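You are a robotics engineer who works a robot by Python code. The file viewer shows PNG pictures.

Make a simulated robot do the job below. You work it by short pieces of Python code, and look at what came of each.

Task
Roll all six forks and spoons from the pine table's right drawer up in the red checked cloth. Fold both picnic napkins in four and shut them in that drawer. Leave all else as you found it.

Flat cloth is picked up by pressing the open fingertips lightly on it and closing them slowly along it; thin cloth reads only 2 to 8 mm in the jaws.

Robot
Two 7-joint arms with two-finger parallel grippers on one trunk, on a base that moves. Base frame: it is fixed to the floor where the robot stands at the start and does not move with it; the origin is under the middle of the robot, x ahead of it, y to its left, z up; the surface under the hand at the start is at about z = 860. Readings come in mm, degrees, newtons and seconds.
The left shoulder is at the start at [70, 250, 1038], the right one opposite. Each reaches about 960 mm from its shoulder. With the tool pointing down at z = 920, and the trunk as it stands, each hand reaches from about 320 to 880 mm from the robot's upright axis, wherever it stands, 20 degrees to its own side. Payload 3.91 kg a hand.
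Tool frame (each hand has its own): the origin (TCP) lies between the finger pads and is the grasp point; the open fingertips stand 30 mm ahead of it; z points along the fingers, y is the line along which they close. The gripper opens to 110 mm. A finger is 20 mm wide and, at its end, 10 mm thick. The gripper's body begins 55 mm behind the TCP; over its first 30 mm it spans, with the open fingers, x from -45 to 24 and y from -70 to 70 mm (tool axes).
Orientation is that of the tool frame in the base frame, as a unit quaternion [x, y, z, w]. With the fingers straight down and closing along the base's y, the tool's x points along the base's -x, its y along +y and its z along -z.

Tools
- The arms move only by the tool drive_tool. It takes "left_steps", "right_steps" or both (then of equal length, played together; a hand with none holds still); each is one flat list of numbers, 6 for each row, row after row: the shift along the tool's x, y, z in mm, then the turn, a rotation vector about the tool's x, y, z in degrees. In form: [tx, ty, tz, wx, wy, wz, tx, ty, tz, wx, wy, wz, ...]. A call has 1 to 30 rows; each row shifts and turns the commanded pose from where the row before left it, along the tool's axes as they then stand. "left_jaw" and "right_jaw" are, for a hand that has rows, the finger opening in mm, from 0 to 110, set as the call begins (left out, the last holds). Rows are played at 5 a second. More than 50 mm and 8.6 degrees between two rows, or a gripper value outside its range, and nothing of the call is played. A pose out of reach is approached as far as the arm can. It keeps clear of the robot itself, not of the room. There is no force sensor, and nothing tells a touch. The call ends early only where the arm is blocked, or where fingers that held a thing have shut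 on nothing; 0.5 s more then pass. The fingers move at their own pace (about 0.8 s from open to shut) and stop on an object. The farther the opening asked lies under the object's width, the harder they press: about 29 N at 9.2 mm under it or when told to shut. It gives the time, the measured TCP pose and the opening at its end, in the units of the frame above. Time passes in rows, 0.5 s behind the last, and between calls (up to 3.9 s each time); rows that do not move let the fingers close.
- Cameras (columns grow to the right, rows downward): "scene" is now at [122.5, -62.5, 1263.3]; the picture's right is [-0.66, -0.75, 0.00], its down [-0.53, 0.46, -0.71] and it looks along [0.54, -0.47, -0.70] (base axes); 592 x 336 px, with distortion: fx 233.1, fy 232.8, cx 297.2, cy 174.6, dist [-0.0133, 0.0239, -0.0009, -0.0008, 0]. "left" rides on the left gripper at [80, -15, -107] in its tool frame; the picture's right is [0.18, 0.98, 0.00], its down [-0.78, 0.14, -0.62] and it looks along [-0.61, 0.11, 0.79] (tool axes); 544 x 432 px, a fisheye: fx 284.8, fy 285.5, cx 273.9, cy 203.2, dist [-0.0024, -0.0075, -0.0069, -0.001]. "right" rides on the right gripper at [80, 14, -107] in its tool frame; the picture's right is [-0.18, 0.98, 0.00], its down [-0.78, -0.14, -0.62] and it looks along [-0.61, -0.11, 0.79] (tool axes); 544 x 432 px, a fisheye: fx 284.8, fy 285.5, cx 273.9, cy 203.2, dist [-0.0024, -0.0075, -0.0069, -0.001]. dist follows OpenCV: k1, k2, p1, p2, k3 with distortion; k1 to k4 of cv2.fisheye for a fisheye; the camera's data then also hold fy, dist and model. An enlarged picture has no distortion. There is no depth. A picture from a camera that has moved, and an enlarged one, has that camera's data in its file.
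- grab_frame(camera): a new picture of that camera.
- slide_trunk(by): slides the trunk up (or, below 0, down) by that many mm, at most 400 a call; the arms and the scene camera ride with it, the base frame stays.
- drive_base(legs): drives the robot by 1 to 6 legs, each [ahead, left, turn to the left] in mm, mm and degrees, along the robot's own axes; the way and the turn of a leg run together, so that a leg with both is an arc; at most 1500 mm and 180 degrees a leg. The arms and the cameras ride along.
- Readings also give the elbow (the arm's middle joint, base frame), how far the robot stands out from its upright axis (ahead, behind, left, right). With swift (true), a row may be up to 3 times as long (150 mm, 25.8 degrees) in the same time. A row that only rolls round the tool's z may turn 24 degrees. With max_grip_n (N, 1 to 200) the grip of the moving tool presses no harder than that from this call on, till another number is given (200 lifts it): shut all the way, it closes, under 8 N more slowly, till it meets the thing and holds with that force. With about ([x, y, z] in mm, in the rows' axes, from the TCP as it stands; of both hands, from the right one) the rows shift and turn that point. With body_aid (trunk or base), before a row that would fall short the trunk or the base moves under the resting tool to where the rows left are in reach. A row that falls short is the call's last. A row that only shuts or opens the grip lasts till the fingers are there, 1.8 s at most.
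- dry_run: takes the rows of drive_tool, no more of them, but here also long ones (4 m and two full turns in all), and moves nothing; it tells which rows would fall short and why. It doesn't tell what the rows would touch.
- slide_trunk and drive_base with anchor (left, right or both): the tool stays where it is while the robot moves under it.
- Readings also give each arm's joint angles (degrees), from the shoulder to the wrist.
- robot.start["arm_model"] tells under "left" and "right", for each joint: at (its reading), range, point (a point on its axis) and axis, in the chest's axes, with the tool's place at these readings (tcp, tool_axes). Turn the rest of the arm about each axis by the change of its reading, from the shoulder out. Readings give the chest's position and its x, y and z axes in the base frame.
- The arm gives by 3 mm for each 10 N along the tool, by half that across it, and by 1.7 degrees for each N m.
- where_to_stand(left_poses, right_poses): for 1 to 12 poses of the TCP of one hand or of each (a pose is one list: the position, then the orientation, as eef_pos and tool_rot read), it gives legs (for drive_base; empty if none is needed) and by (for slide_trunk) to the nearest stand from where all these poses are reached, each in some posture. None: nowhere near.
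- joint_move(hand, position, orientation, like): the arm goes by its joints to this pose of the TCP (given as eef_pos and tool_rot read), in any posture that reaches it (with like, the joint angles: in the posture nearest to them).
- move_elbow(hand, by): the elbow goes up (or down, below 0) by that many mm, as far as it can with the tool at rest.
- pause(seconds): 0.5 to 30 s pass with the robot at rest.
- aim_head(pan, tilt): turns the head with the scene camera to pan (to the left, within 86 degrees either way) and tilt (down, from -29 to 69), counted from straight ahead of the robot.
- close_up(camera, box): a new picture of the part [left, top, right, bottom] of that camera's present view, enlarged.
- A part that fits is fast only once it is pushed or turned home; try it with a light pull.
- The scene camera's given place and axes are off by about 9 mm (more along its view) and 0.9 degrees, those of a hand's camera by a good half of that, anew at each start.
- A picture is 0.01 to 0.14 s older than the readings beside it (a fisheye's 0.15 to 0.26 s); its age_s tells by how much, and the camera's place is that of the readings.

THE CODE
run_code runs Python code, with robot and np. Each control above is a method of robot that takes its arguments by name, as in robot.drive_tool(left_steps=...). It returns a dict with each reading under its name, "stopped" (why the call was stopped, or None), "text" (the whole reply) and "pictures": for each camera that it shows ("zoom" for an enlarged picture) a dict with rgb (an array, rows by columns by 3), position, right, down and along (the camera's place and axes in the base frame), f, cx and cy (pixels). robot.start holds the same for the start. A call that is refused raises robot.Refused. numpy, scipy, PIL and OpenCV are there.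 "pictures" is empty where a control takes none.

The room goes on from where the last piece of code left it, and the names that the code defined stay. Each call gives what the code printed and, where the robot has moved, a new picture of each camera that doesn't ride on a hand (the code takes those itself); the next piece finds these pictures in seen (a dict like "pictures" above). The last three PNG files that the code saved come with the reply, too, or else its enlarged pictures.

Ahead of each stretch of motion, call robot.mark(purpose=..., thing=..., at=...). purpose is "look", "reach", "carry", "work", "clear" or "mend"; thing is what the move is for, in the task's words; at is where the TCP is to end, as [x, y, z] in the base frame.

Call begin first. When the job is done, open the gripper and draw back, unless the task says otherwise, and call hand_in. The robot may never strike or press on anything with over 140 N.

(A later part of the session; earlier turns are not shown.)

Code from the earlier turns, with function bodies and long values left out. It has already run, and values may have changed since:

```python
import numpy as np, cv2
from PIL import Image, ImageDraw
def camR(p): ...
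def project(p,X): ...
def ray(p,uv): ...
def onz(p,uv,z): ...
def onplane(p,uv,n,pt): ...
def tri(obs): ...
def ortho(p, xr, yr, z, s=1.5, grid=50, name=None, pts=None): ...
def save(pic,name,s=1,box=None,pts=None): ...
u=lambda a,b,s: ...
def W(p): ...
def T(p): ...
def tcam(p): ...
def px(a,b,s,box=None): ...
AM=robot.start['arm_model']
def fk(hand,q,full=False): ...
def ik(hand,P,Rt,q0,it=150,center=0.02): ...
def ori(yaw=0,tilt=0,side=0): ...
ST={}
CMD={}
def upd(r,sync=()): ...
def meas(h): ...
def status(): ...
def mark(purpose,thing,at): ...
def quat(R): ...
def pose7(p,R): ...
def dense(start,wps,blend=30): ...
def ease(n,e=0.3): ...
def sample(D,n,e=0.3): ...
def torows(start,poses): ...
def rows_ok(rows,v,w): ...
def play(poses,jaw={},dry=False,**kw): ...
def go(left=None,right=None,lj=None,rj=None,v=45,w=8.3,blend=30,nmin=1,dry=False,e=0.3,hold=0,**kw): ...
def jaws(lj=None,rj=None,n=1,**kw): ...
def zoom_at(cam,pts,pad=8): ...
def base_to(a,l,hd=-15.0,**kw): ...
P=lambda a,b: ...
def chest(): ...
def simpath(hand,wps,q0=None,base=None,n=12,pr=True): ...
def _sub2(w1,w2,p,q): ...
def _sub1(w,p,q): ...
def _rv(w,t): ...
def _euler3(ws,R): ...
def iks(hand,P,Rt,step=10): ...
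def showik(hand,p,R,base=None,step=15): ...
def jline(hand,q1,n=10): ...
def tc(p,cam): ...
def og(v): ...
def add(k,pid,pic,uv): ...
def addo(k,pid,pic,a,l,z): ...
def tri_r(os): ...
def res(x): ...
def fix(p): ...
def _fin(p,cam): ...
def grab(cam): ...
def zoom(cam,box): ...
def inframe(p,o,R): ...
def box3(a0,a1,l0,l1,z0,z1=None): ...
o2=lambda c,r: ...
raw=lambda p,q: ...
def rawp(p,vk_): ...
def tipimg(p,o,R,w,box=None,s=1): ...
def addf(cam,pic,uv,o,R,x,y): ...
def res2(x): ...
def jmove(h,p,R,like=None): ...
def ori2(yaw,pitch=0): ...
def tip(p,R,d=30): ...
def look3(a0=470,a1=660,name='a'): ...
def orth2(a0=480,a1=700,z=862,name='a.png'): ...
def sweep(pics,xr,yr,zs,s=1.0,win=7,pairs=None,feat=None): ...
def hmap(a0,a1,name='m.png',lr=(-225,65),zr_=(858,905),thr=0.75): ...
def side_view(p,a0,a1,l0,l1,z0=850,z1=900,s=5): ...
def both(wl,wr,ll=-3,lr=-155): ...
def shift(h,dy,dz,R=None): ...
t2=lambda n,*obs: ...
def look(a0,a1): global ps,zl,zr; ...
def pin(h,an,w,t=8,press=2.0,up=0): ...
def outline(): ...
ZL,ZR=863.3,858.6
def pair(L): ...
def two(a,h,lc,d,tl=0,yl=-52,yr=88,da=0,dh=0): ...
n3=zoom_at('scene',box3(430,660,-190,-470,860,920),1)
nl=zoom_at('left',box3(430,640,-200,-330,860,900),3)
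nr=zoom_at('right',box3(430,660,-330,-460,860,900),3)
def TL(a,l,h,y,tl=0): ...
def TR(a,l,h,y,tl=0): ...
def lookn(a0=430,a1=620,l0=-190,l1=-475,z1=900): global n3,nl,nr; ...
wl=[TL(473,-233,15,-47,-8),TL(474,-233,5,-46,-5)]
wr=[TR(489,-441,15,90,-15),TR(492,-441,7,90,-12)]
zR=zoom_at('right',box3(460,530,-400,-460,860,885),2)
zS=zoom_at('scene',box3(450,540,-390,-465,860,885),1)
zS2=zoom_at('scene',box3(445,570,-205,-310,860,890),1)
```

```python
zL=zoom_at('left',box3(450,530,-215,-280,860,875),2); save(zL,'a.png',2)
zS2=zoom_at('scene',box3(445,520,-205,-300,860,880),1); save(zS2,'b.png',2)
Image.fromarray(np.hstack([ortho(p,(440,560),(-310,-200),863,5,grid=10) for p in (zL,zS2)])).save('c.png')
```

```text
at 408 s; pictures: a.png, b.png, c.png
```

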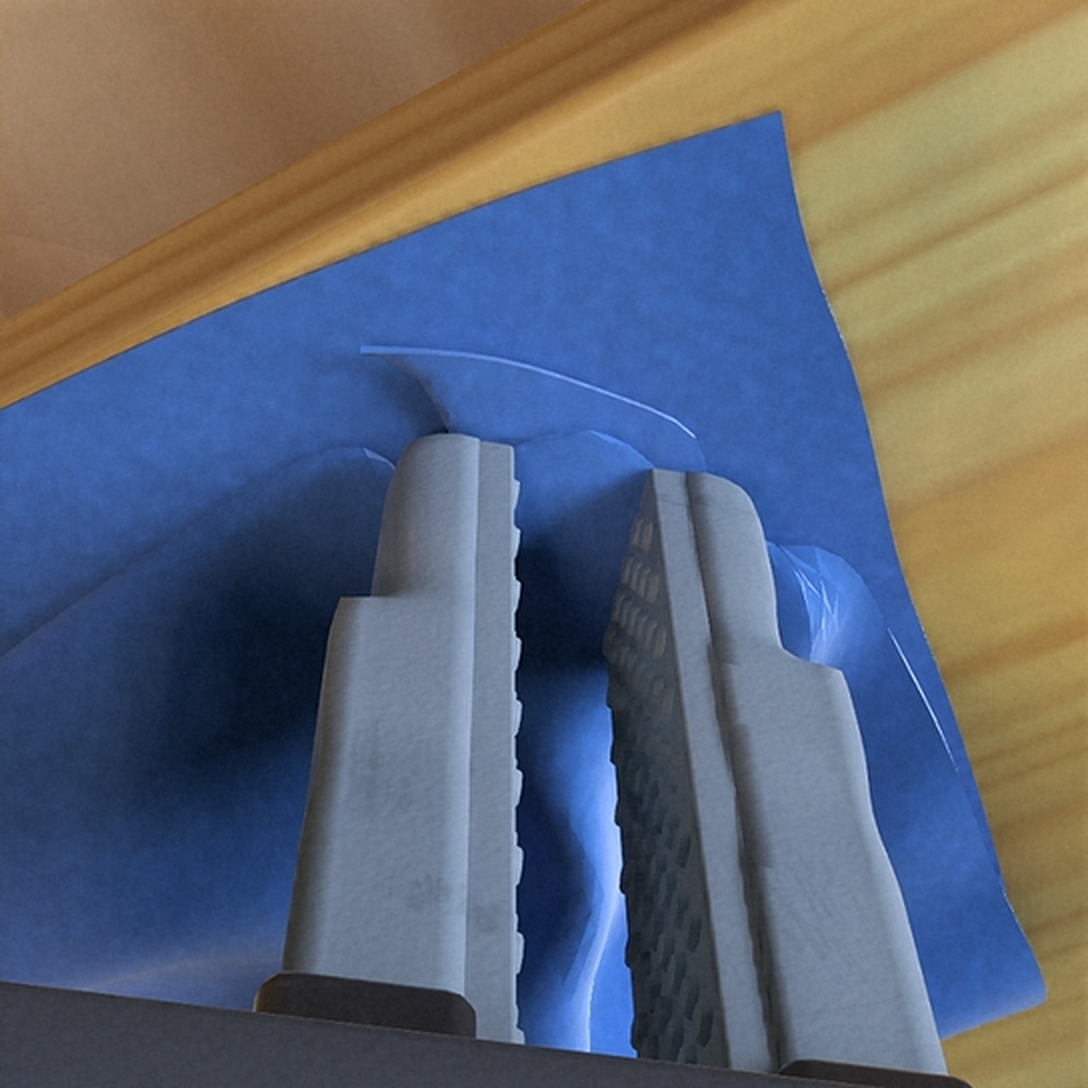

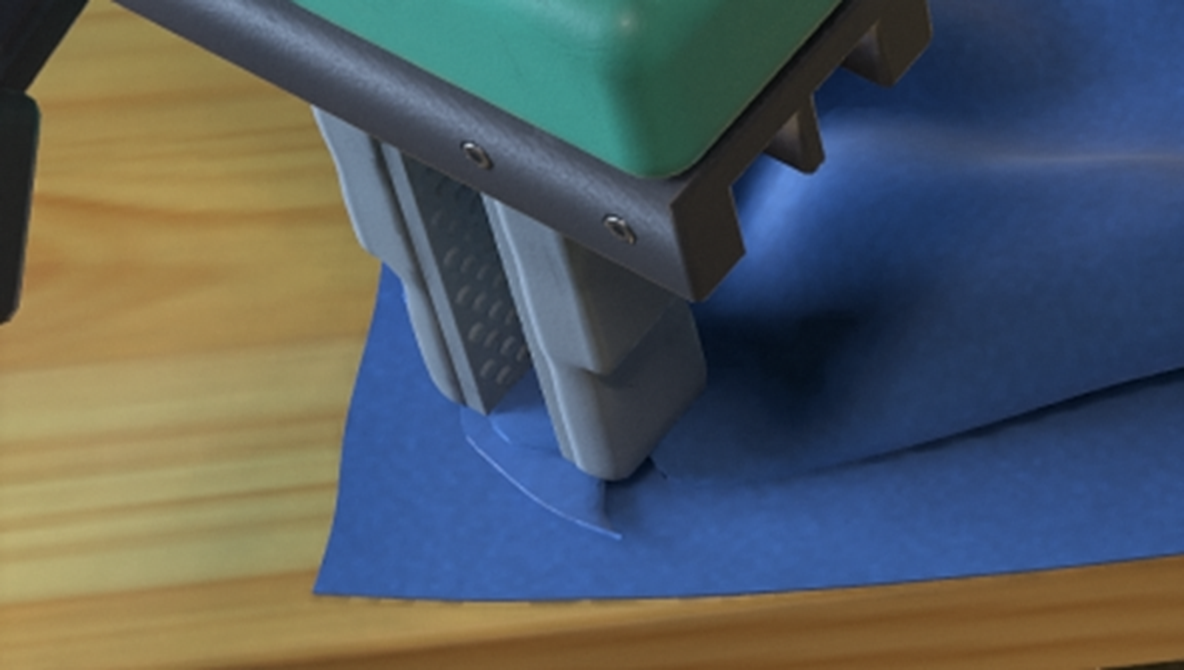

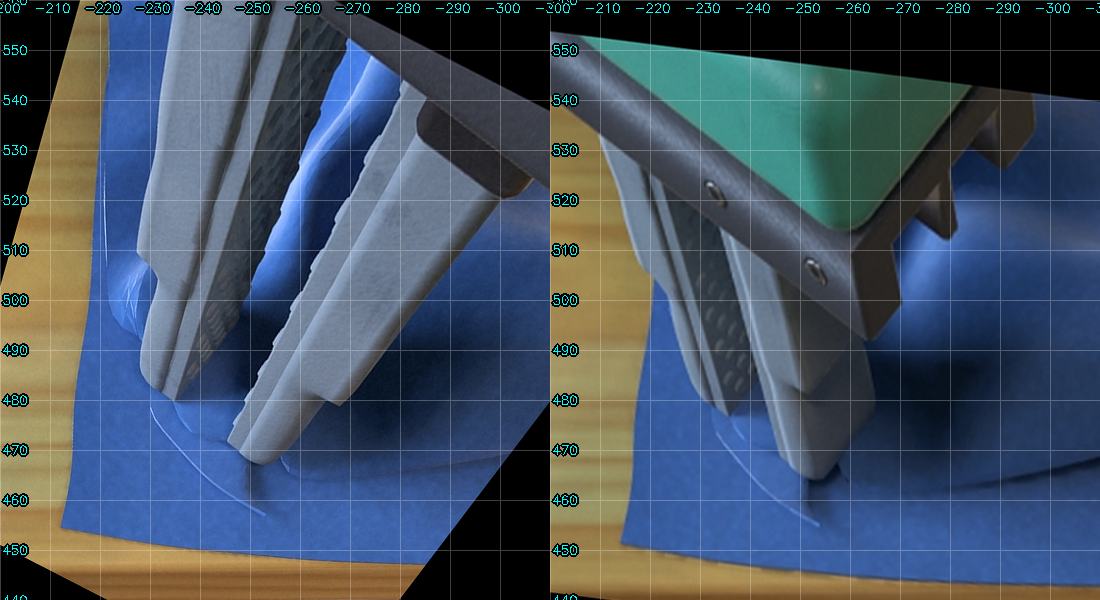

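```python
mark('work','blue picnic napkin',TR(483,-441,0,90)[0])
go(right=[TR(482,-441,0.2,90)],rj=42,v=6,nmin=2,max_grip_n=200)
go(left=[TL(490,-240,45,-45)],v=20); status(); lookn()
zL=zoom_at('left',box3(450,530,-215,-290,860,875),2); save(zL,'b.png',2)
```

```text
left T [ 490.2 -238.3  938.6] z [-0. -0. -1.] y [ 0.7   0.71 -0.  ] w 11.2 err [0.2 1.7 0.3] 0.3 q [ 109.   27. -119.  110.  100.  -66.   32.] elb [ 385.   88. 1277.]
right T [ 482.5 -440.8  890. ] z [-0. -0. -1.] y [-1. -0.  0.] w 41.9 err [0.5 0.2 1.2] 0.2 q [ 101.   31. -117.  112.   92.  -67.  -11.] elb [ 391. -770. 1228.]
base T [ -27.7 -330.9] -14.5 chest z 1166.6 clock 409.5 stopped None out [580.0, 290.0, 500.0, 520.0]
at 409 s; pictures: scene, a.png, c.png, b.png
```

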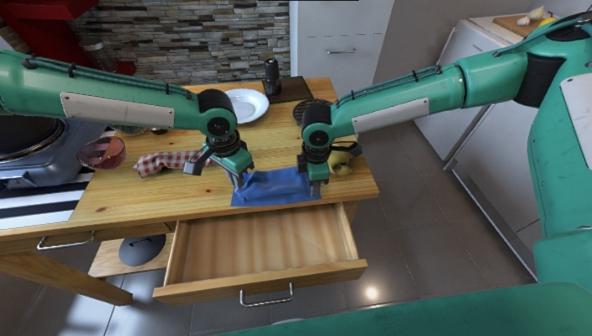

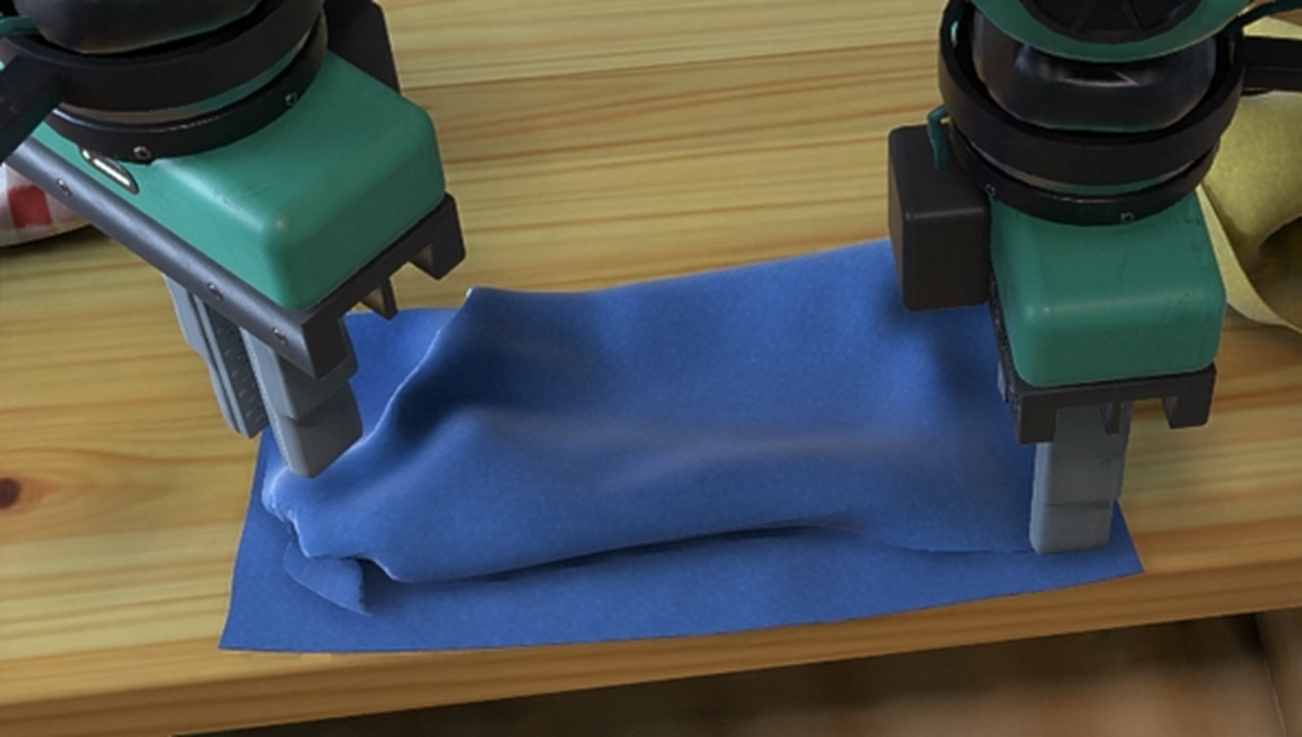

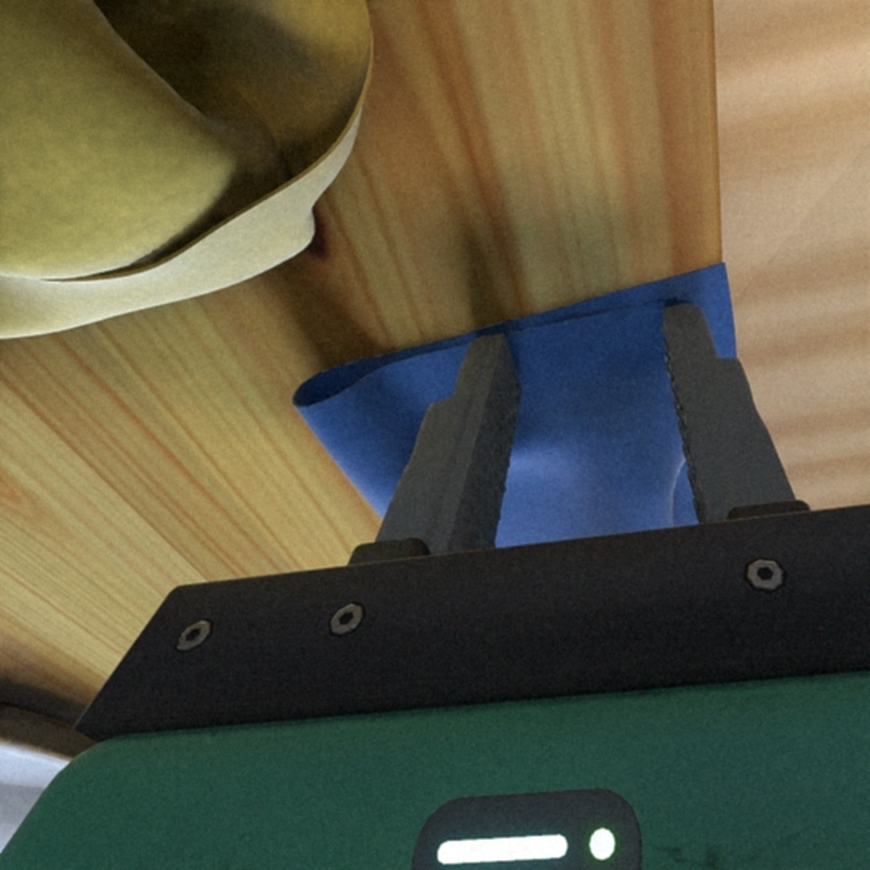

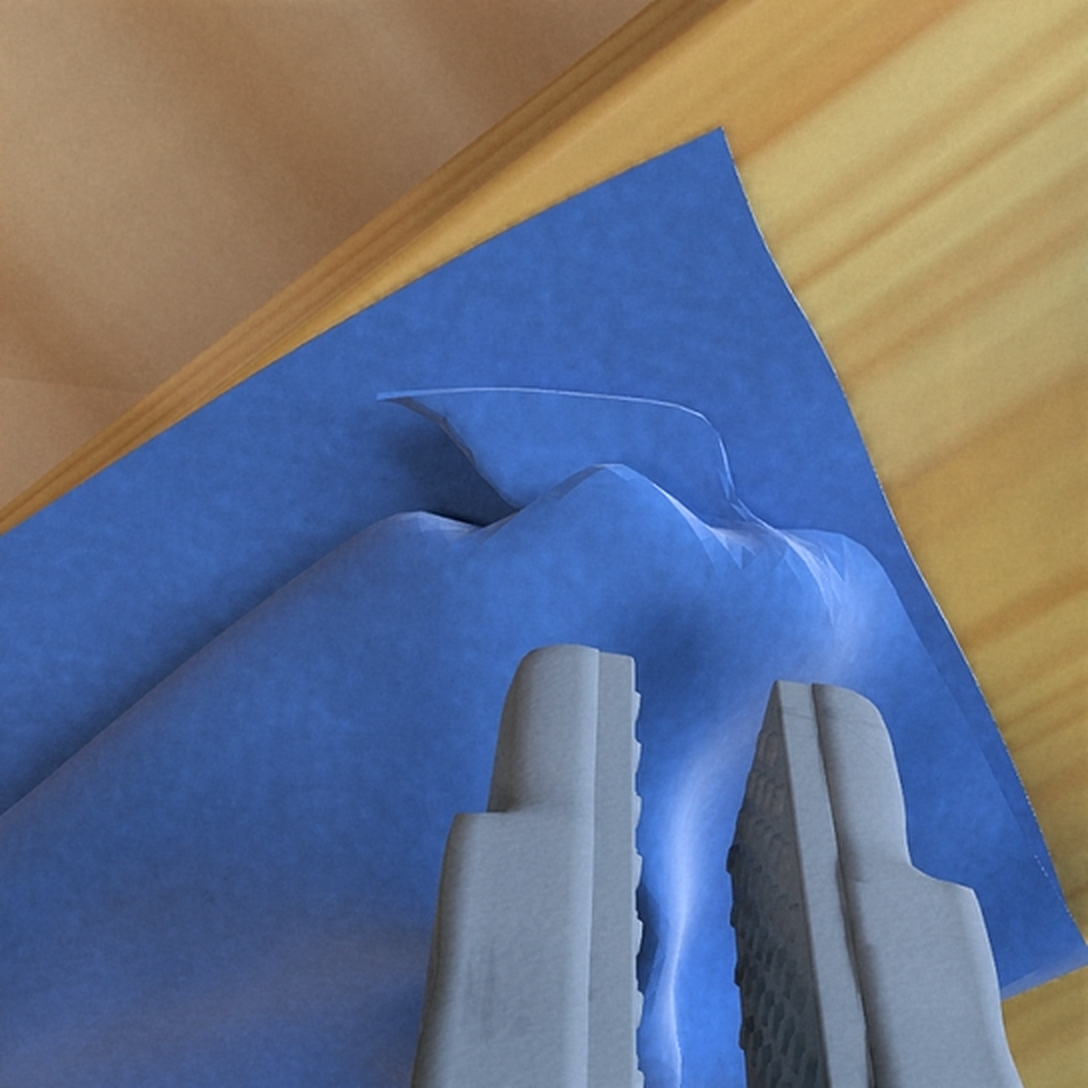

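```python
zS2=zoom_at('scene',box3(445,520,-205,-300,860,880),1); save(zS2,'a.png',2)
t2('tip',(n3,(369,614),2.2),(zL,(377,397),2))
t2('hembend',(n3,(283,560),2.2),(zL,(700,412),2))
t2('crease',(n3,(360,572),2.2),(zL,(478,472),2))
t2('zfold',(n3,(308,557),2.2),(zL,(610,464),2))
t2('zfold2',(n3,(402,582),2.2),(zL,(420,513),2))
print(AM['left']['range'])
```

```text
tip [ 456.8 -253.5  864.8] [1.1, 1.1]
hembend [ 480.2 -228.6  858.9] [0.0, 0.0]
crease [ 470.  -250.5  864.5] [0.3, 0.3]
zfold [ 476.  -237.4  866.5] [1.0, 1.0]
zfold2 [ 471.7 -260.8  856.5] [1.1, 1.1]
[[-66.0, 170.0], [-23.0, 147.0], [-147.0, 147.0], [2.0, 144.0], [-164.0, 164.0], [-115.0, 115.0], [-172.0, 172.0]]
at 409 s; pictures: a.png
```

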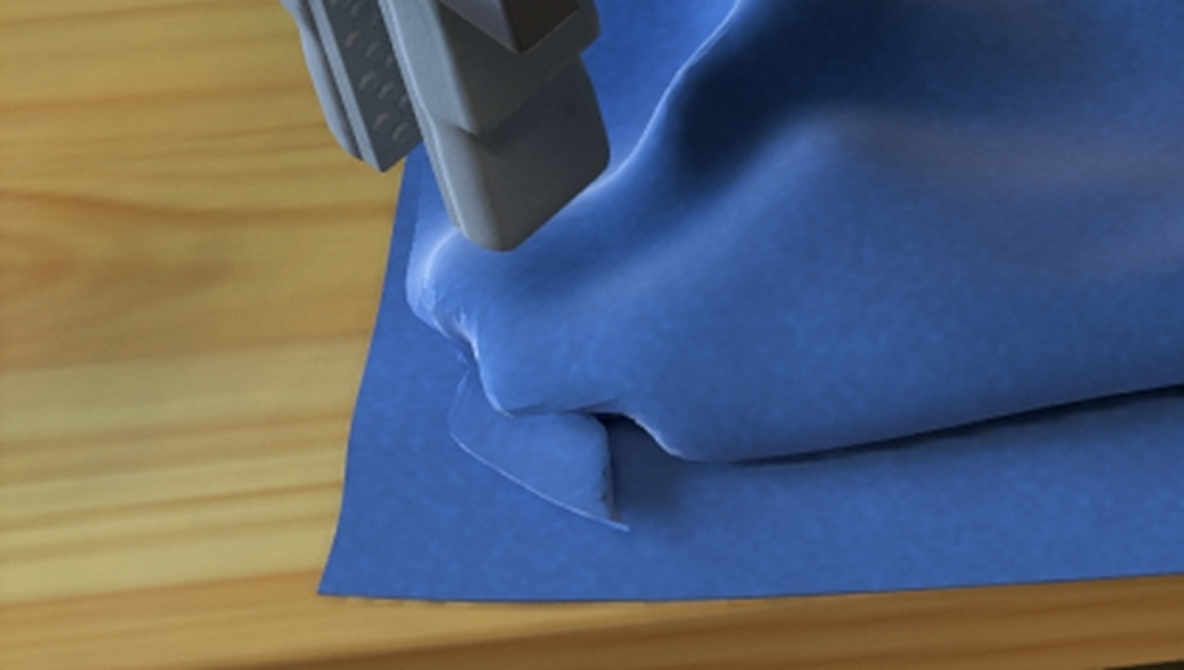

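```python
def FL(a,l,h,yaw,off):
    R=ori(yaw); return tip(np.array([a,l,ZL+h])+R[:,1]*off,R)
wl=[FL(470,-243,25,35,10.5),FL(467.2,-243.8,10,48,10.5),FL(467.2,-243.8,-0.6,48,10.5)]
go(left=wl,dry=True)
mark('mend','blue picnic napkin',wl[-1][0])
go(left=wl,v=14,w=8.3,blend=8); status()
zL=zoom_at('left',box3(450,500,-215,-290,860,875),2); save(zL,'b.png',1.6)
go(left=[FL(466,-228,-0.6,30,10.5),FL(467,-212,-0.6,10,10.5)],v=5,w=5,blend=8); status()
n3=zoom_at('scene',box3(430,620,-190,-475,860,900),1); save(n3,'a.png',2.2)
zL=zoom_at('left',box3(445,500,-200,-290,860,875),2); save(zL,'c.png',1.6)
```

```text
DRY every row is in reach
left T [ 459.2 -236.   896. ] z [ 0.01 -0.   -1.  ] y [-0.74  0.67 -0.01] w 11.0 err [-0.2  0.8  3.3] 0.4 q [ 110.   24. -127.  115.   96.  -58.  130.] elb [ 391.   72. 1284.]
right T [ 482.2 -440.8  890. ] z [-0. -0. -1.] y [-1. -0.  0.] w 41.9 err [0.2 0.2 1.2] 0.1 q [ 101.   31. -117.  112.   92.  -67.  -12.] elb [ 391. -770. 1227.]
base T [ -27.7 -330.9] -14.5 chest z 1166.2 clock 413.0 stopped None out [570.0, 290.0, 480.0, 520.0]
left T [ 464.9 -200.5  893.7] z [-0.   -0.01 -1.  ] y [-0.18  0.98 -0.01] w 11.4 err [-0.2  1.2  1. ] 0.4 q [ 109.   30. -127.  116.   95.  -59.   88.] elb [ 376.  109. 1273.]
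right T [ 482.3 -440.8  890. ] z [-0. -0. -1.] y [-1.  0.  0.] w 41.9 err [0.3 0.2 1.2] 0.3 q [ 101.   31. -117.  112.   92.  -67.  -11.] elb [ 391. -770. 1228.]
base T [ -27.7 -330.9] -14.5 chest z 1167.0 clock 415.3 stopped None out [570.0, 290.0, 520.0, 520.0]
at 415 s; pictures: scene, b.png, a.png, c.png
```

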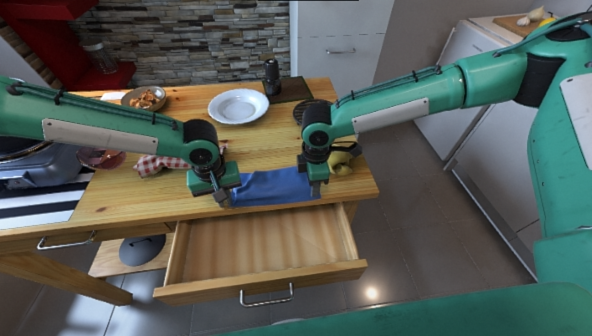

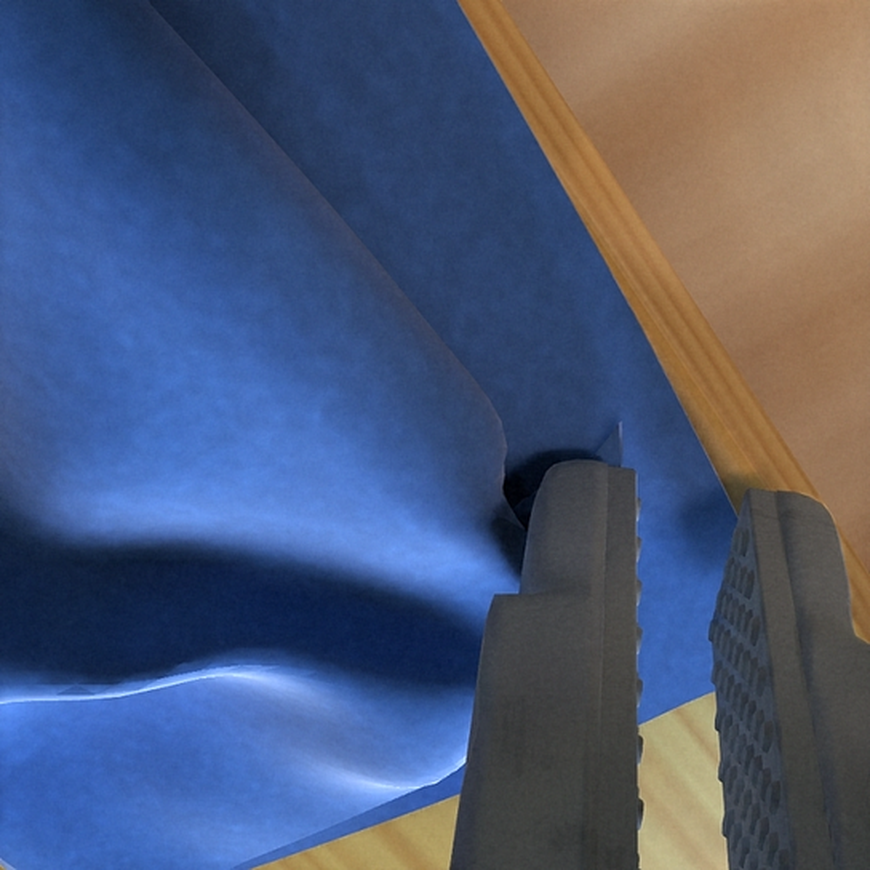

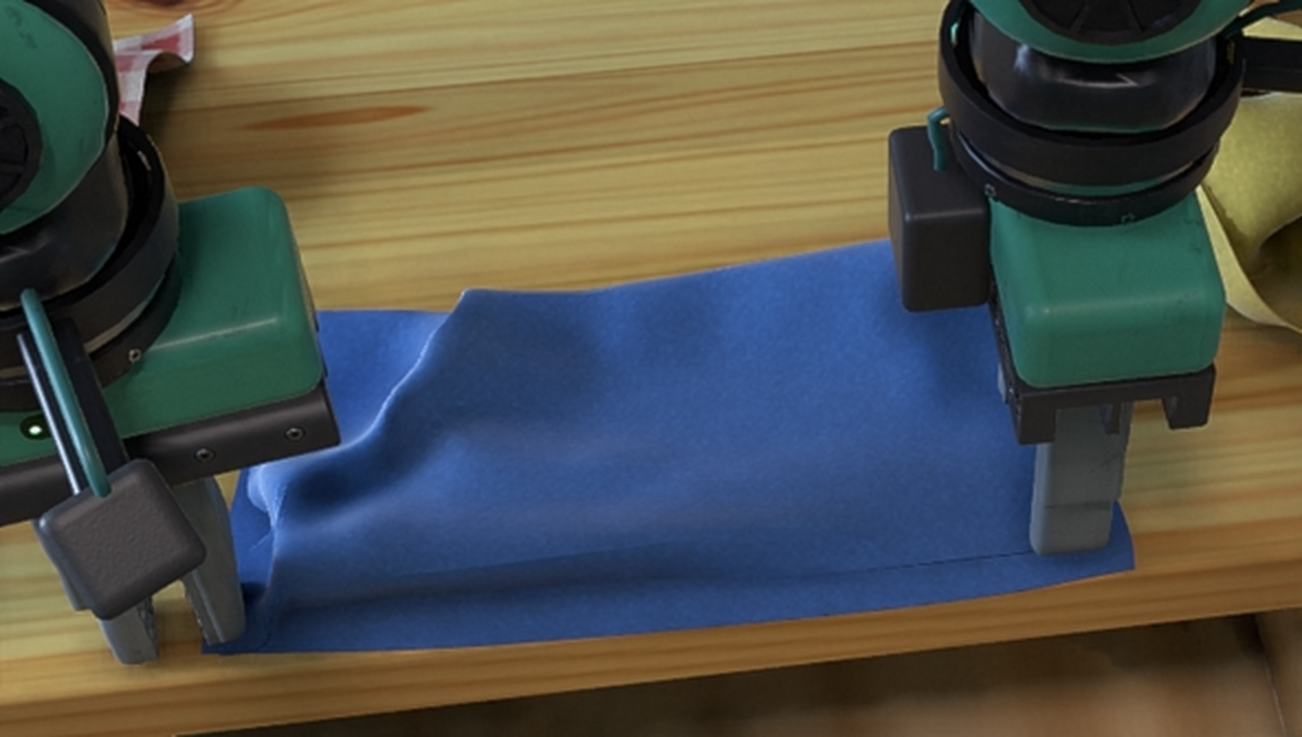

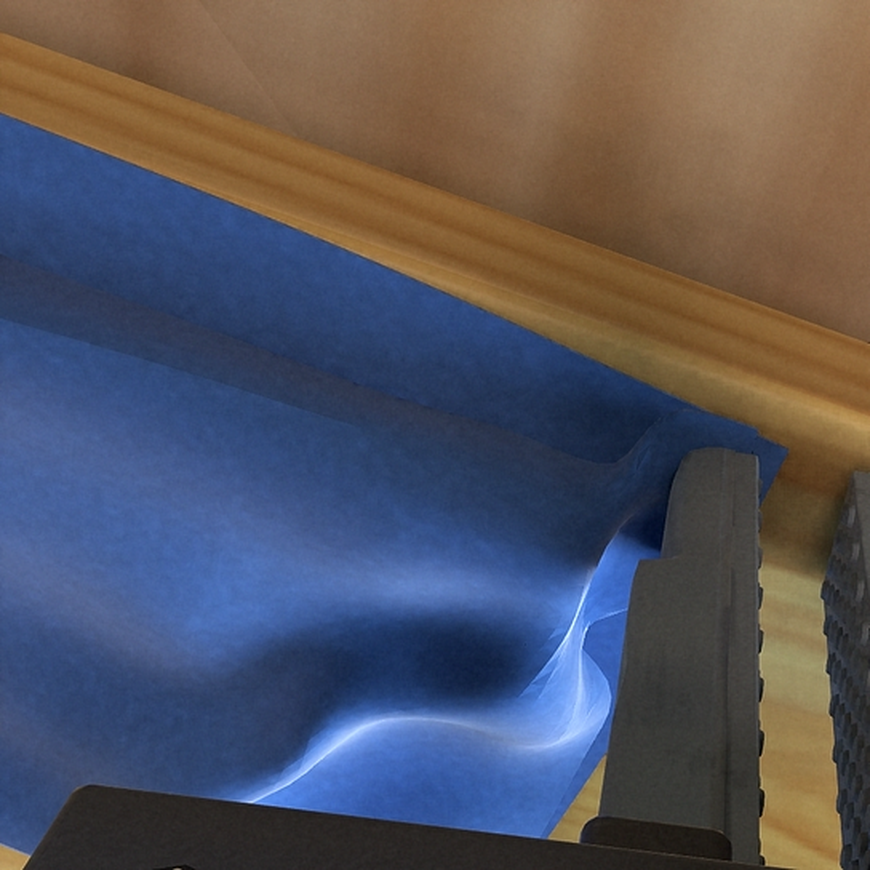

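```python
pl,R0=CMD['left']
wl=[(pl+[0,0,30],R0),TL(495,-300,65,3),TL(505,-333,55,0)]
wr=[TR(484,-443,35,90),TR(560,-510,120,90)]
mark('reach','blue picnic napkin',wl[-1][0])
go(left=wl,right=wr,v=25,blend=15); status()
n3=zoom_at('scene',box3(430,620,-190,-475,860,900),1); save(n3,'a.png',2.2)
nl=zoom_at('left',box3(435,580,-205,-465,860,875),2); save(nl,'b.png',2)
nr=zoom_at('right',box3(435,580,-205,-465,860,875),2)
Image.fromarray(np.vstack([ortho(p,(430,590),(-480,-190),863,3,grid=20) for p in (nl,n3)])).save('c.png')
```

```text
left T [ 504.8 -332.5  949. ] z [ 0.  0. -1.] y [-0.  1.  0.] w 11.2 err [-0.2  0.5  0.7] 0.2 q [ 109.   14. -117.  100.  106.  -66.   79.] elb [ 413.   -2. 1288.]
right T [ 559.6 -510.2 1008.7] z [-0. -0. -1.] y [-1. -0.  0.] w 42.1 err [-0.4 -0.2  0.1] 0.2 q [ 110.   38. -111.  102.  104.  -79.  -31.] elb [ 353. -812. 1270.]
base T [ -27.7 -330.9] -14.5 chest z 1166.3 clock 418.0 stopped None out [640.0, 290.0, 400.0, 570.0]
at 418 s; pictures: scene, a.png, b.png, c.png
```

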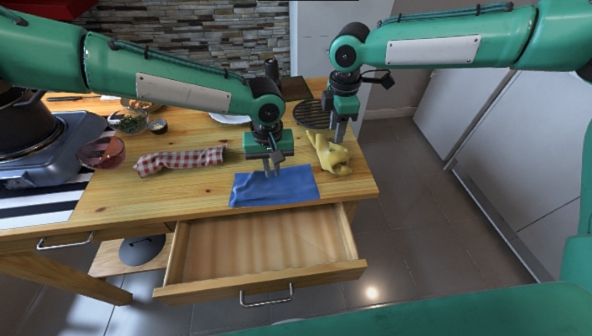

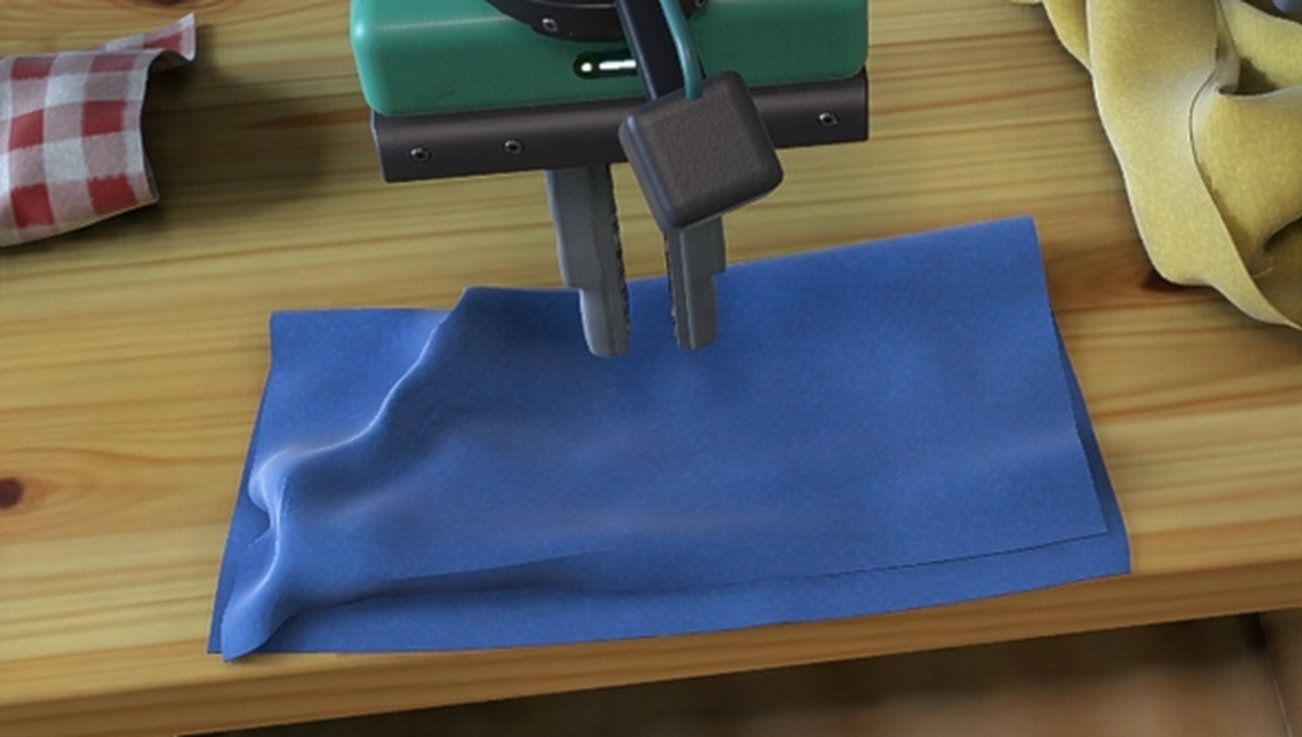

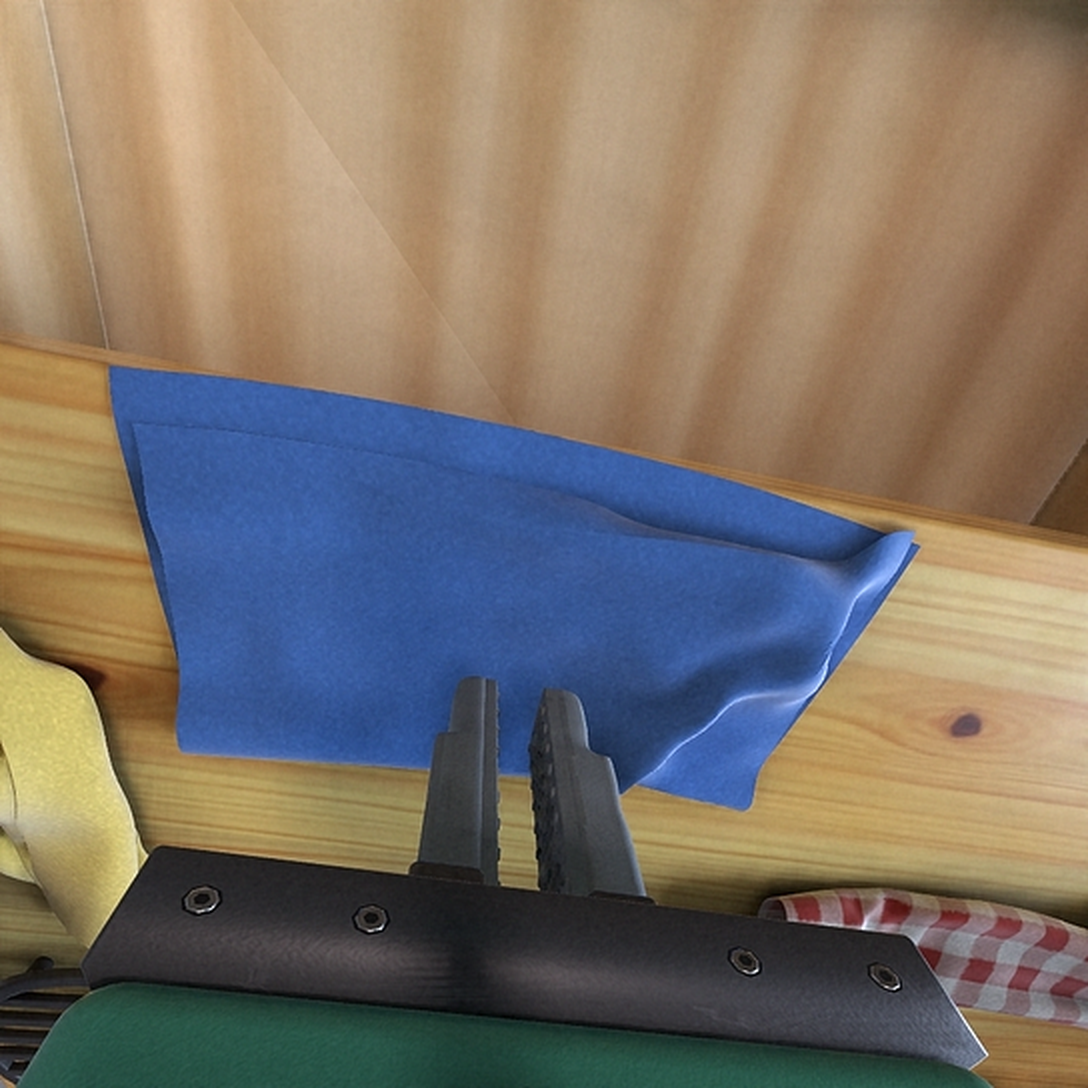

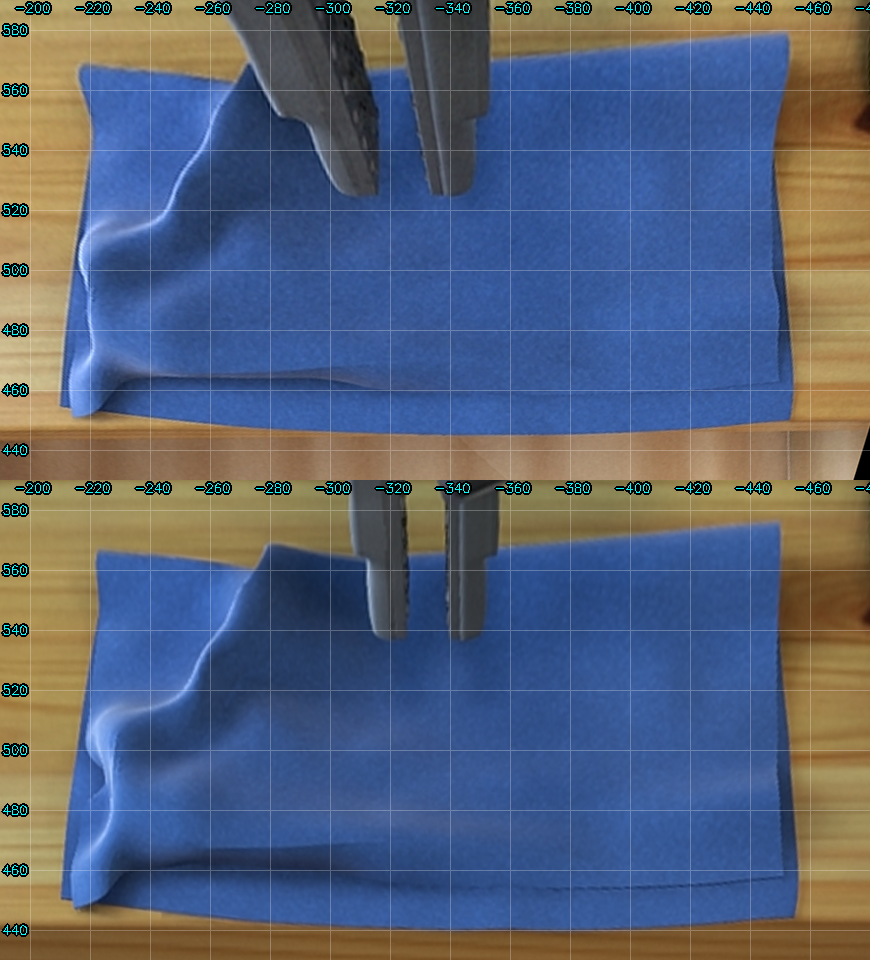

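```python
mark('reach','blue picnic napkin',TL(509,-333.5,-0.7,0)[0])
go(left=[TL(509,-333.5,-0.7,-1)],lj=44,v=14,max_grip_n=200); status()
jaws(lj=0,n=1,max_grip_n=7); print(ST['left_width'])
n3=zoom_at('scene',box3(430,620,-190,-475,860,900),1); save(n3,'a.png',2.2)
nl=zoom_at('left',box3(435,580,-205,-465,860,875),2); save(nl,'b.png',2)
```

```text
left T [ 509.  -332.1  894.1] z [-0.  0. -1.] y [0.02 1.   0.  ] w 44.2 err [-0.   1.4  1.5] 0.2 q [ 105.   12. -120.   98.  101.  -62.   79.] elb [ 424.  -13. 1257.]
right T [ 559.6 -510.  1008.6] z [-0. -0. -1.] y [-1. -0.  0.] w 42.1 err [-0.4  0.  -0. ] 0.2 q [ 110.   38. -111.  102.  104.  -78.  -31.] elb [ 353. -812. 1270.]
base T [ -27.7 -330.9] -14.5 chest z 1166.9 clock 419.5 stopped None out [640.0, 290.0, 390.0, 570.0]
10.9
at 422 s; pictures: scene, a.png, b.png
```

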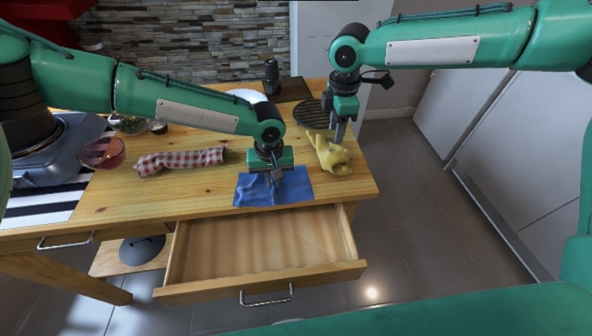

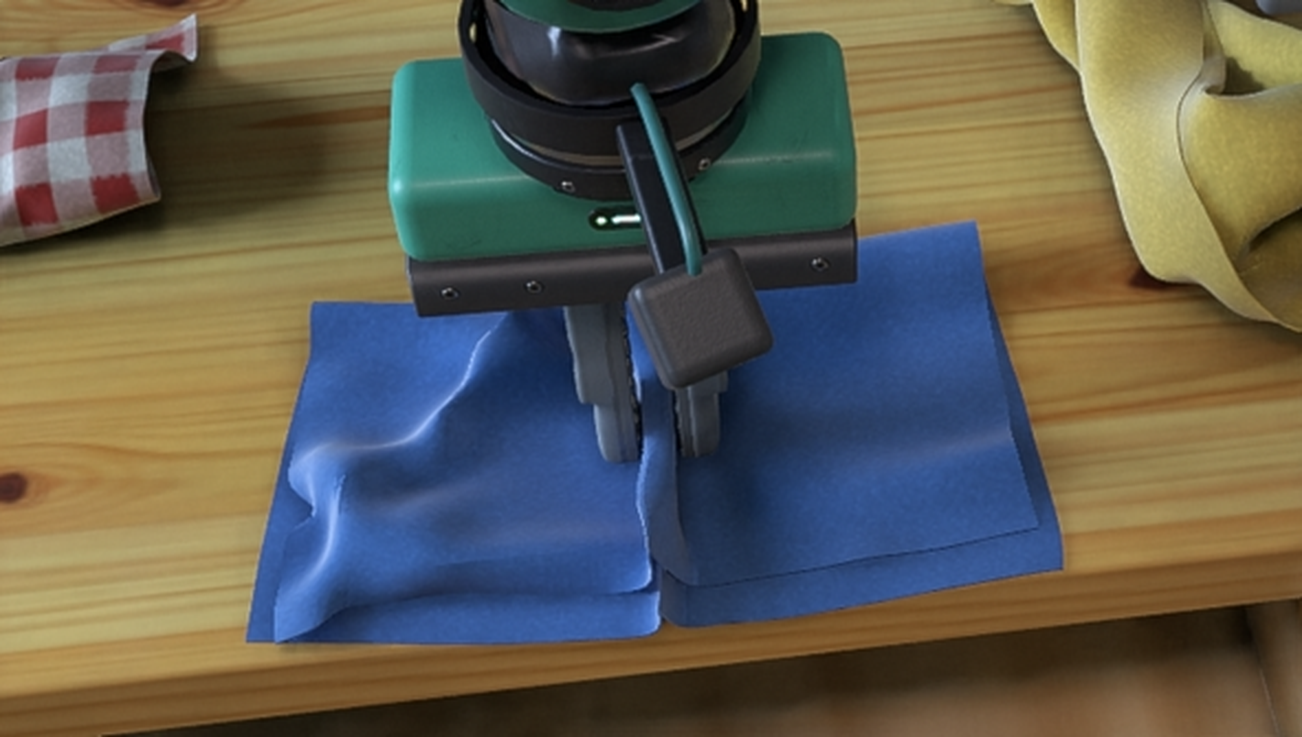

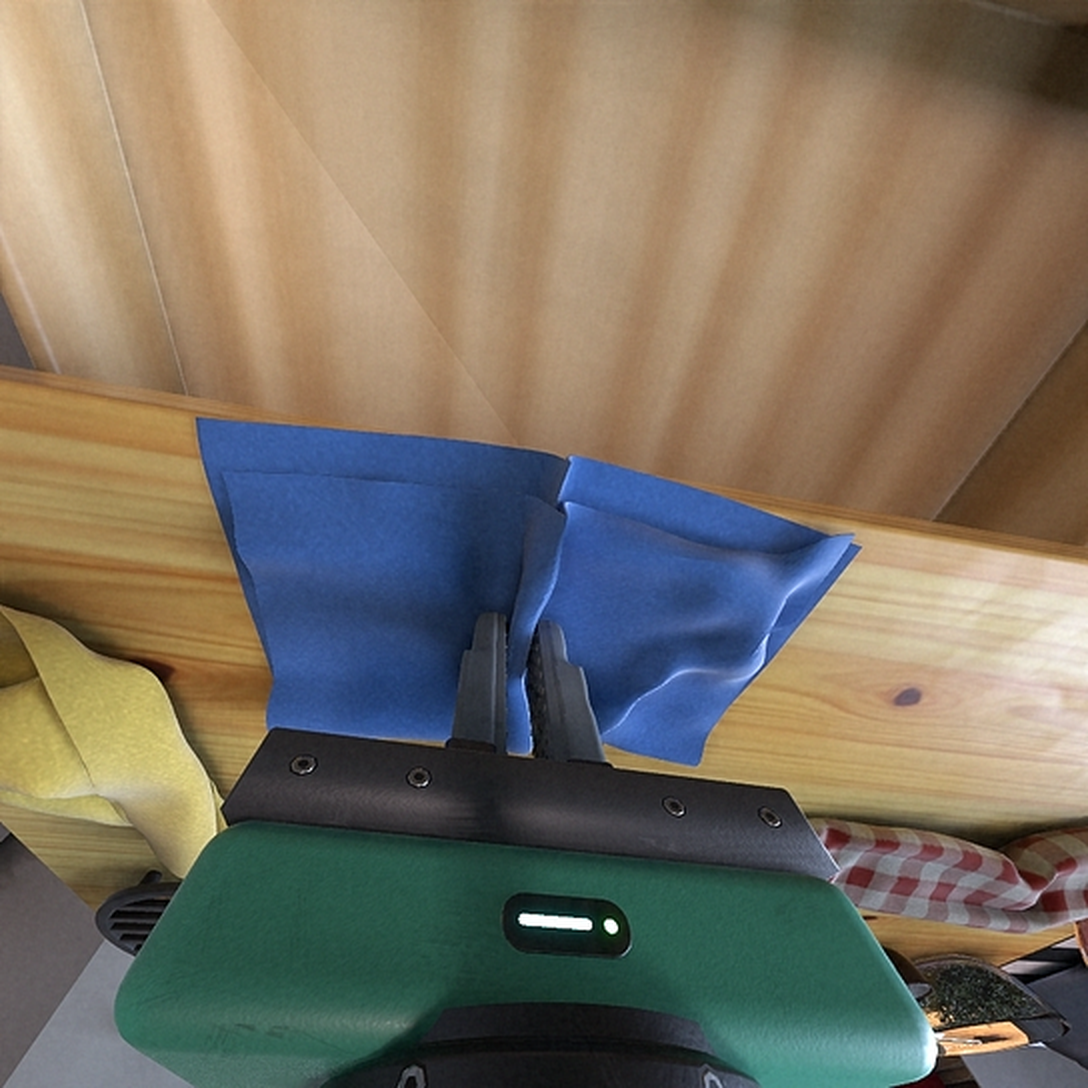

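```python
jaws(lj=0,n=1,max_grip_n=22); print(ST['left_width'])
wl=[TL(507,-333.5,70,0),TL(490,-335,128,0),TL(400,-345,125,0),TL(370,-350,75,0)]
go(left=wl,dry=True)
mark('carry','blue picnic napkin',wl[-1][0])
go(left=wl,v=24,blend=25); status()
n3=zoom_at('scene',box3(290,450,-230,-450,730,960),1); save(n3,'a.png',2.2)
nl=grab('left'); save(nl,'b.png',2)
nr=grab('right'); save(nr,'c.png',2)
```

```text
9.1
DRY every row is in reach
left T [ 370.1 -349.   968.6] z [ 0.  0. -1.] y [0. 1. 0.] w 9.0 err [0.1 1.  0.3] 0.3 q [ 116.   11. -115.  120.  104.  -62.   99.] elb [ 399.  -23. 1333.]
right T [ 559.6 -510.  1008.6] z [-0. -0. -1.] y [-1. -0.  0.] w 42.1 err [-0.4  0.  -0. ] 0.2 q [ 110.   38. -111.  102.  104.  -79.  -31.] elb [ 353. -812. 1270.]
base T [ -27.7 -330.9] -14.5 chest z 1166.2 clock 426.8 stopped None out [640.0, 290.0, 380.0, 560.0]
at 427 s; pictures: scene, a.png, b.png, c.png
```

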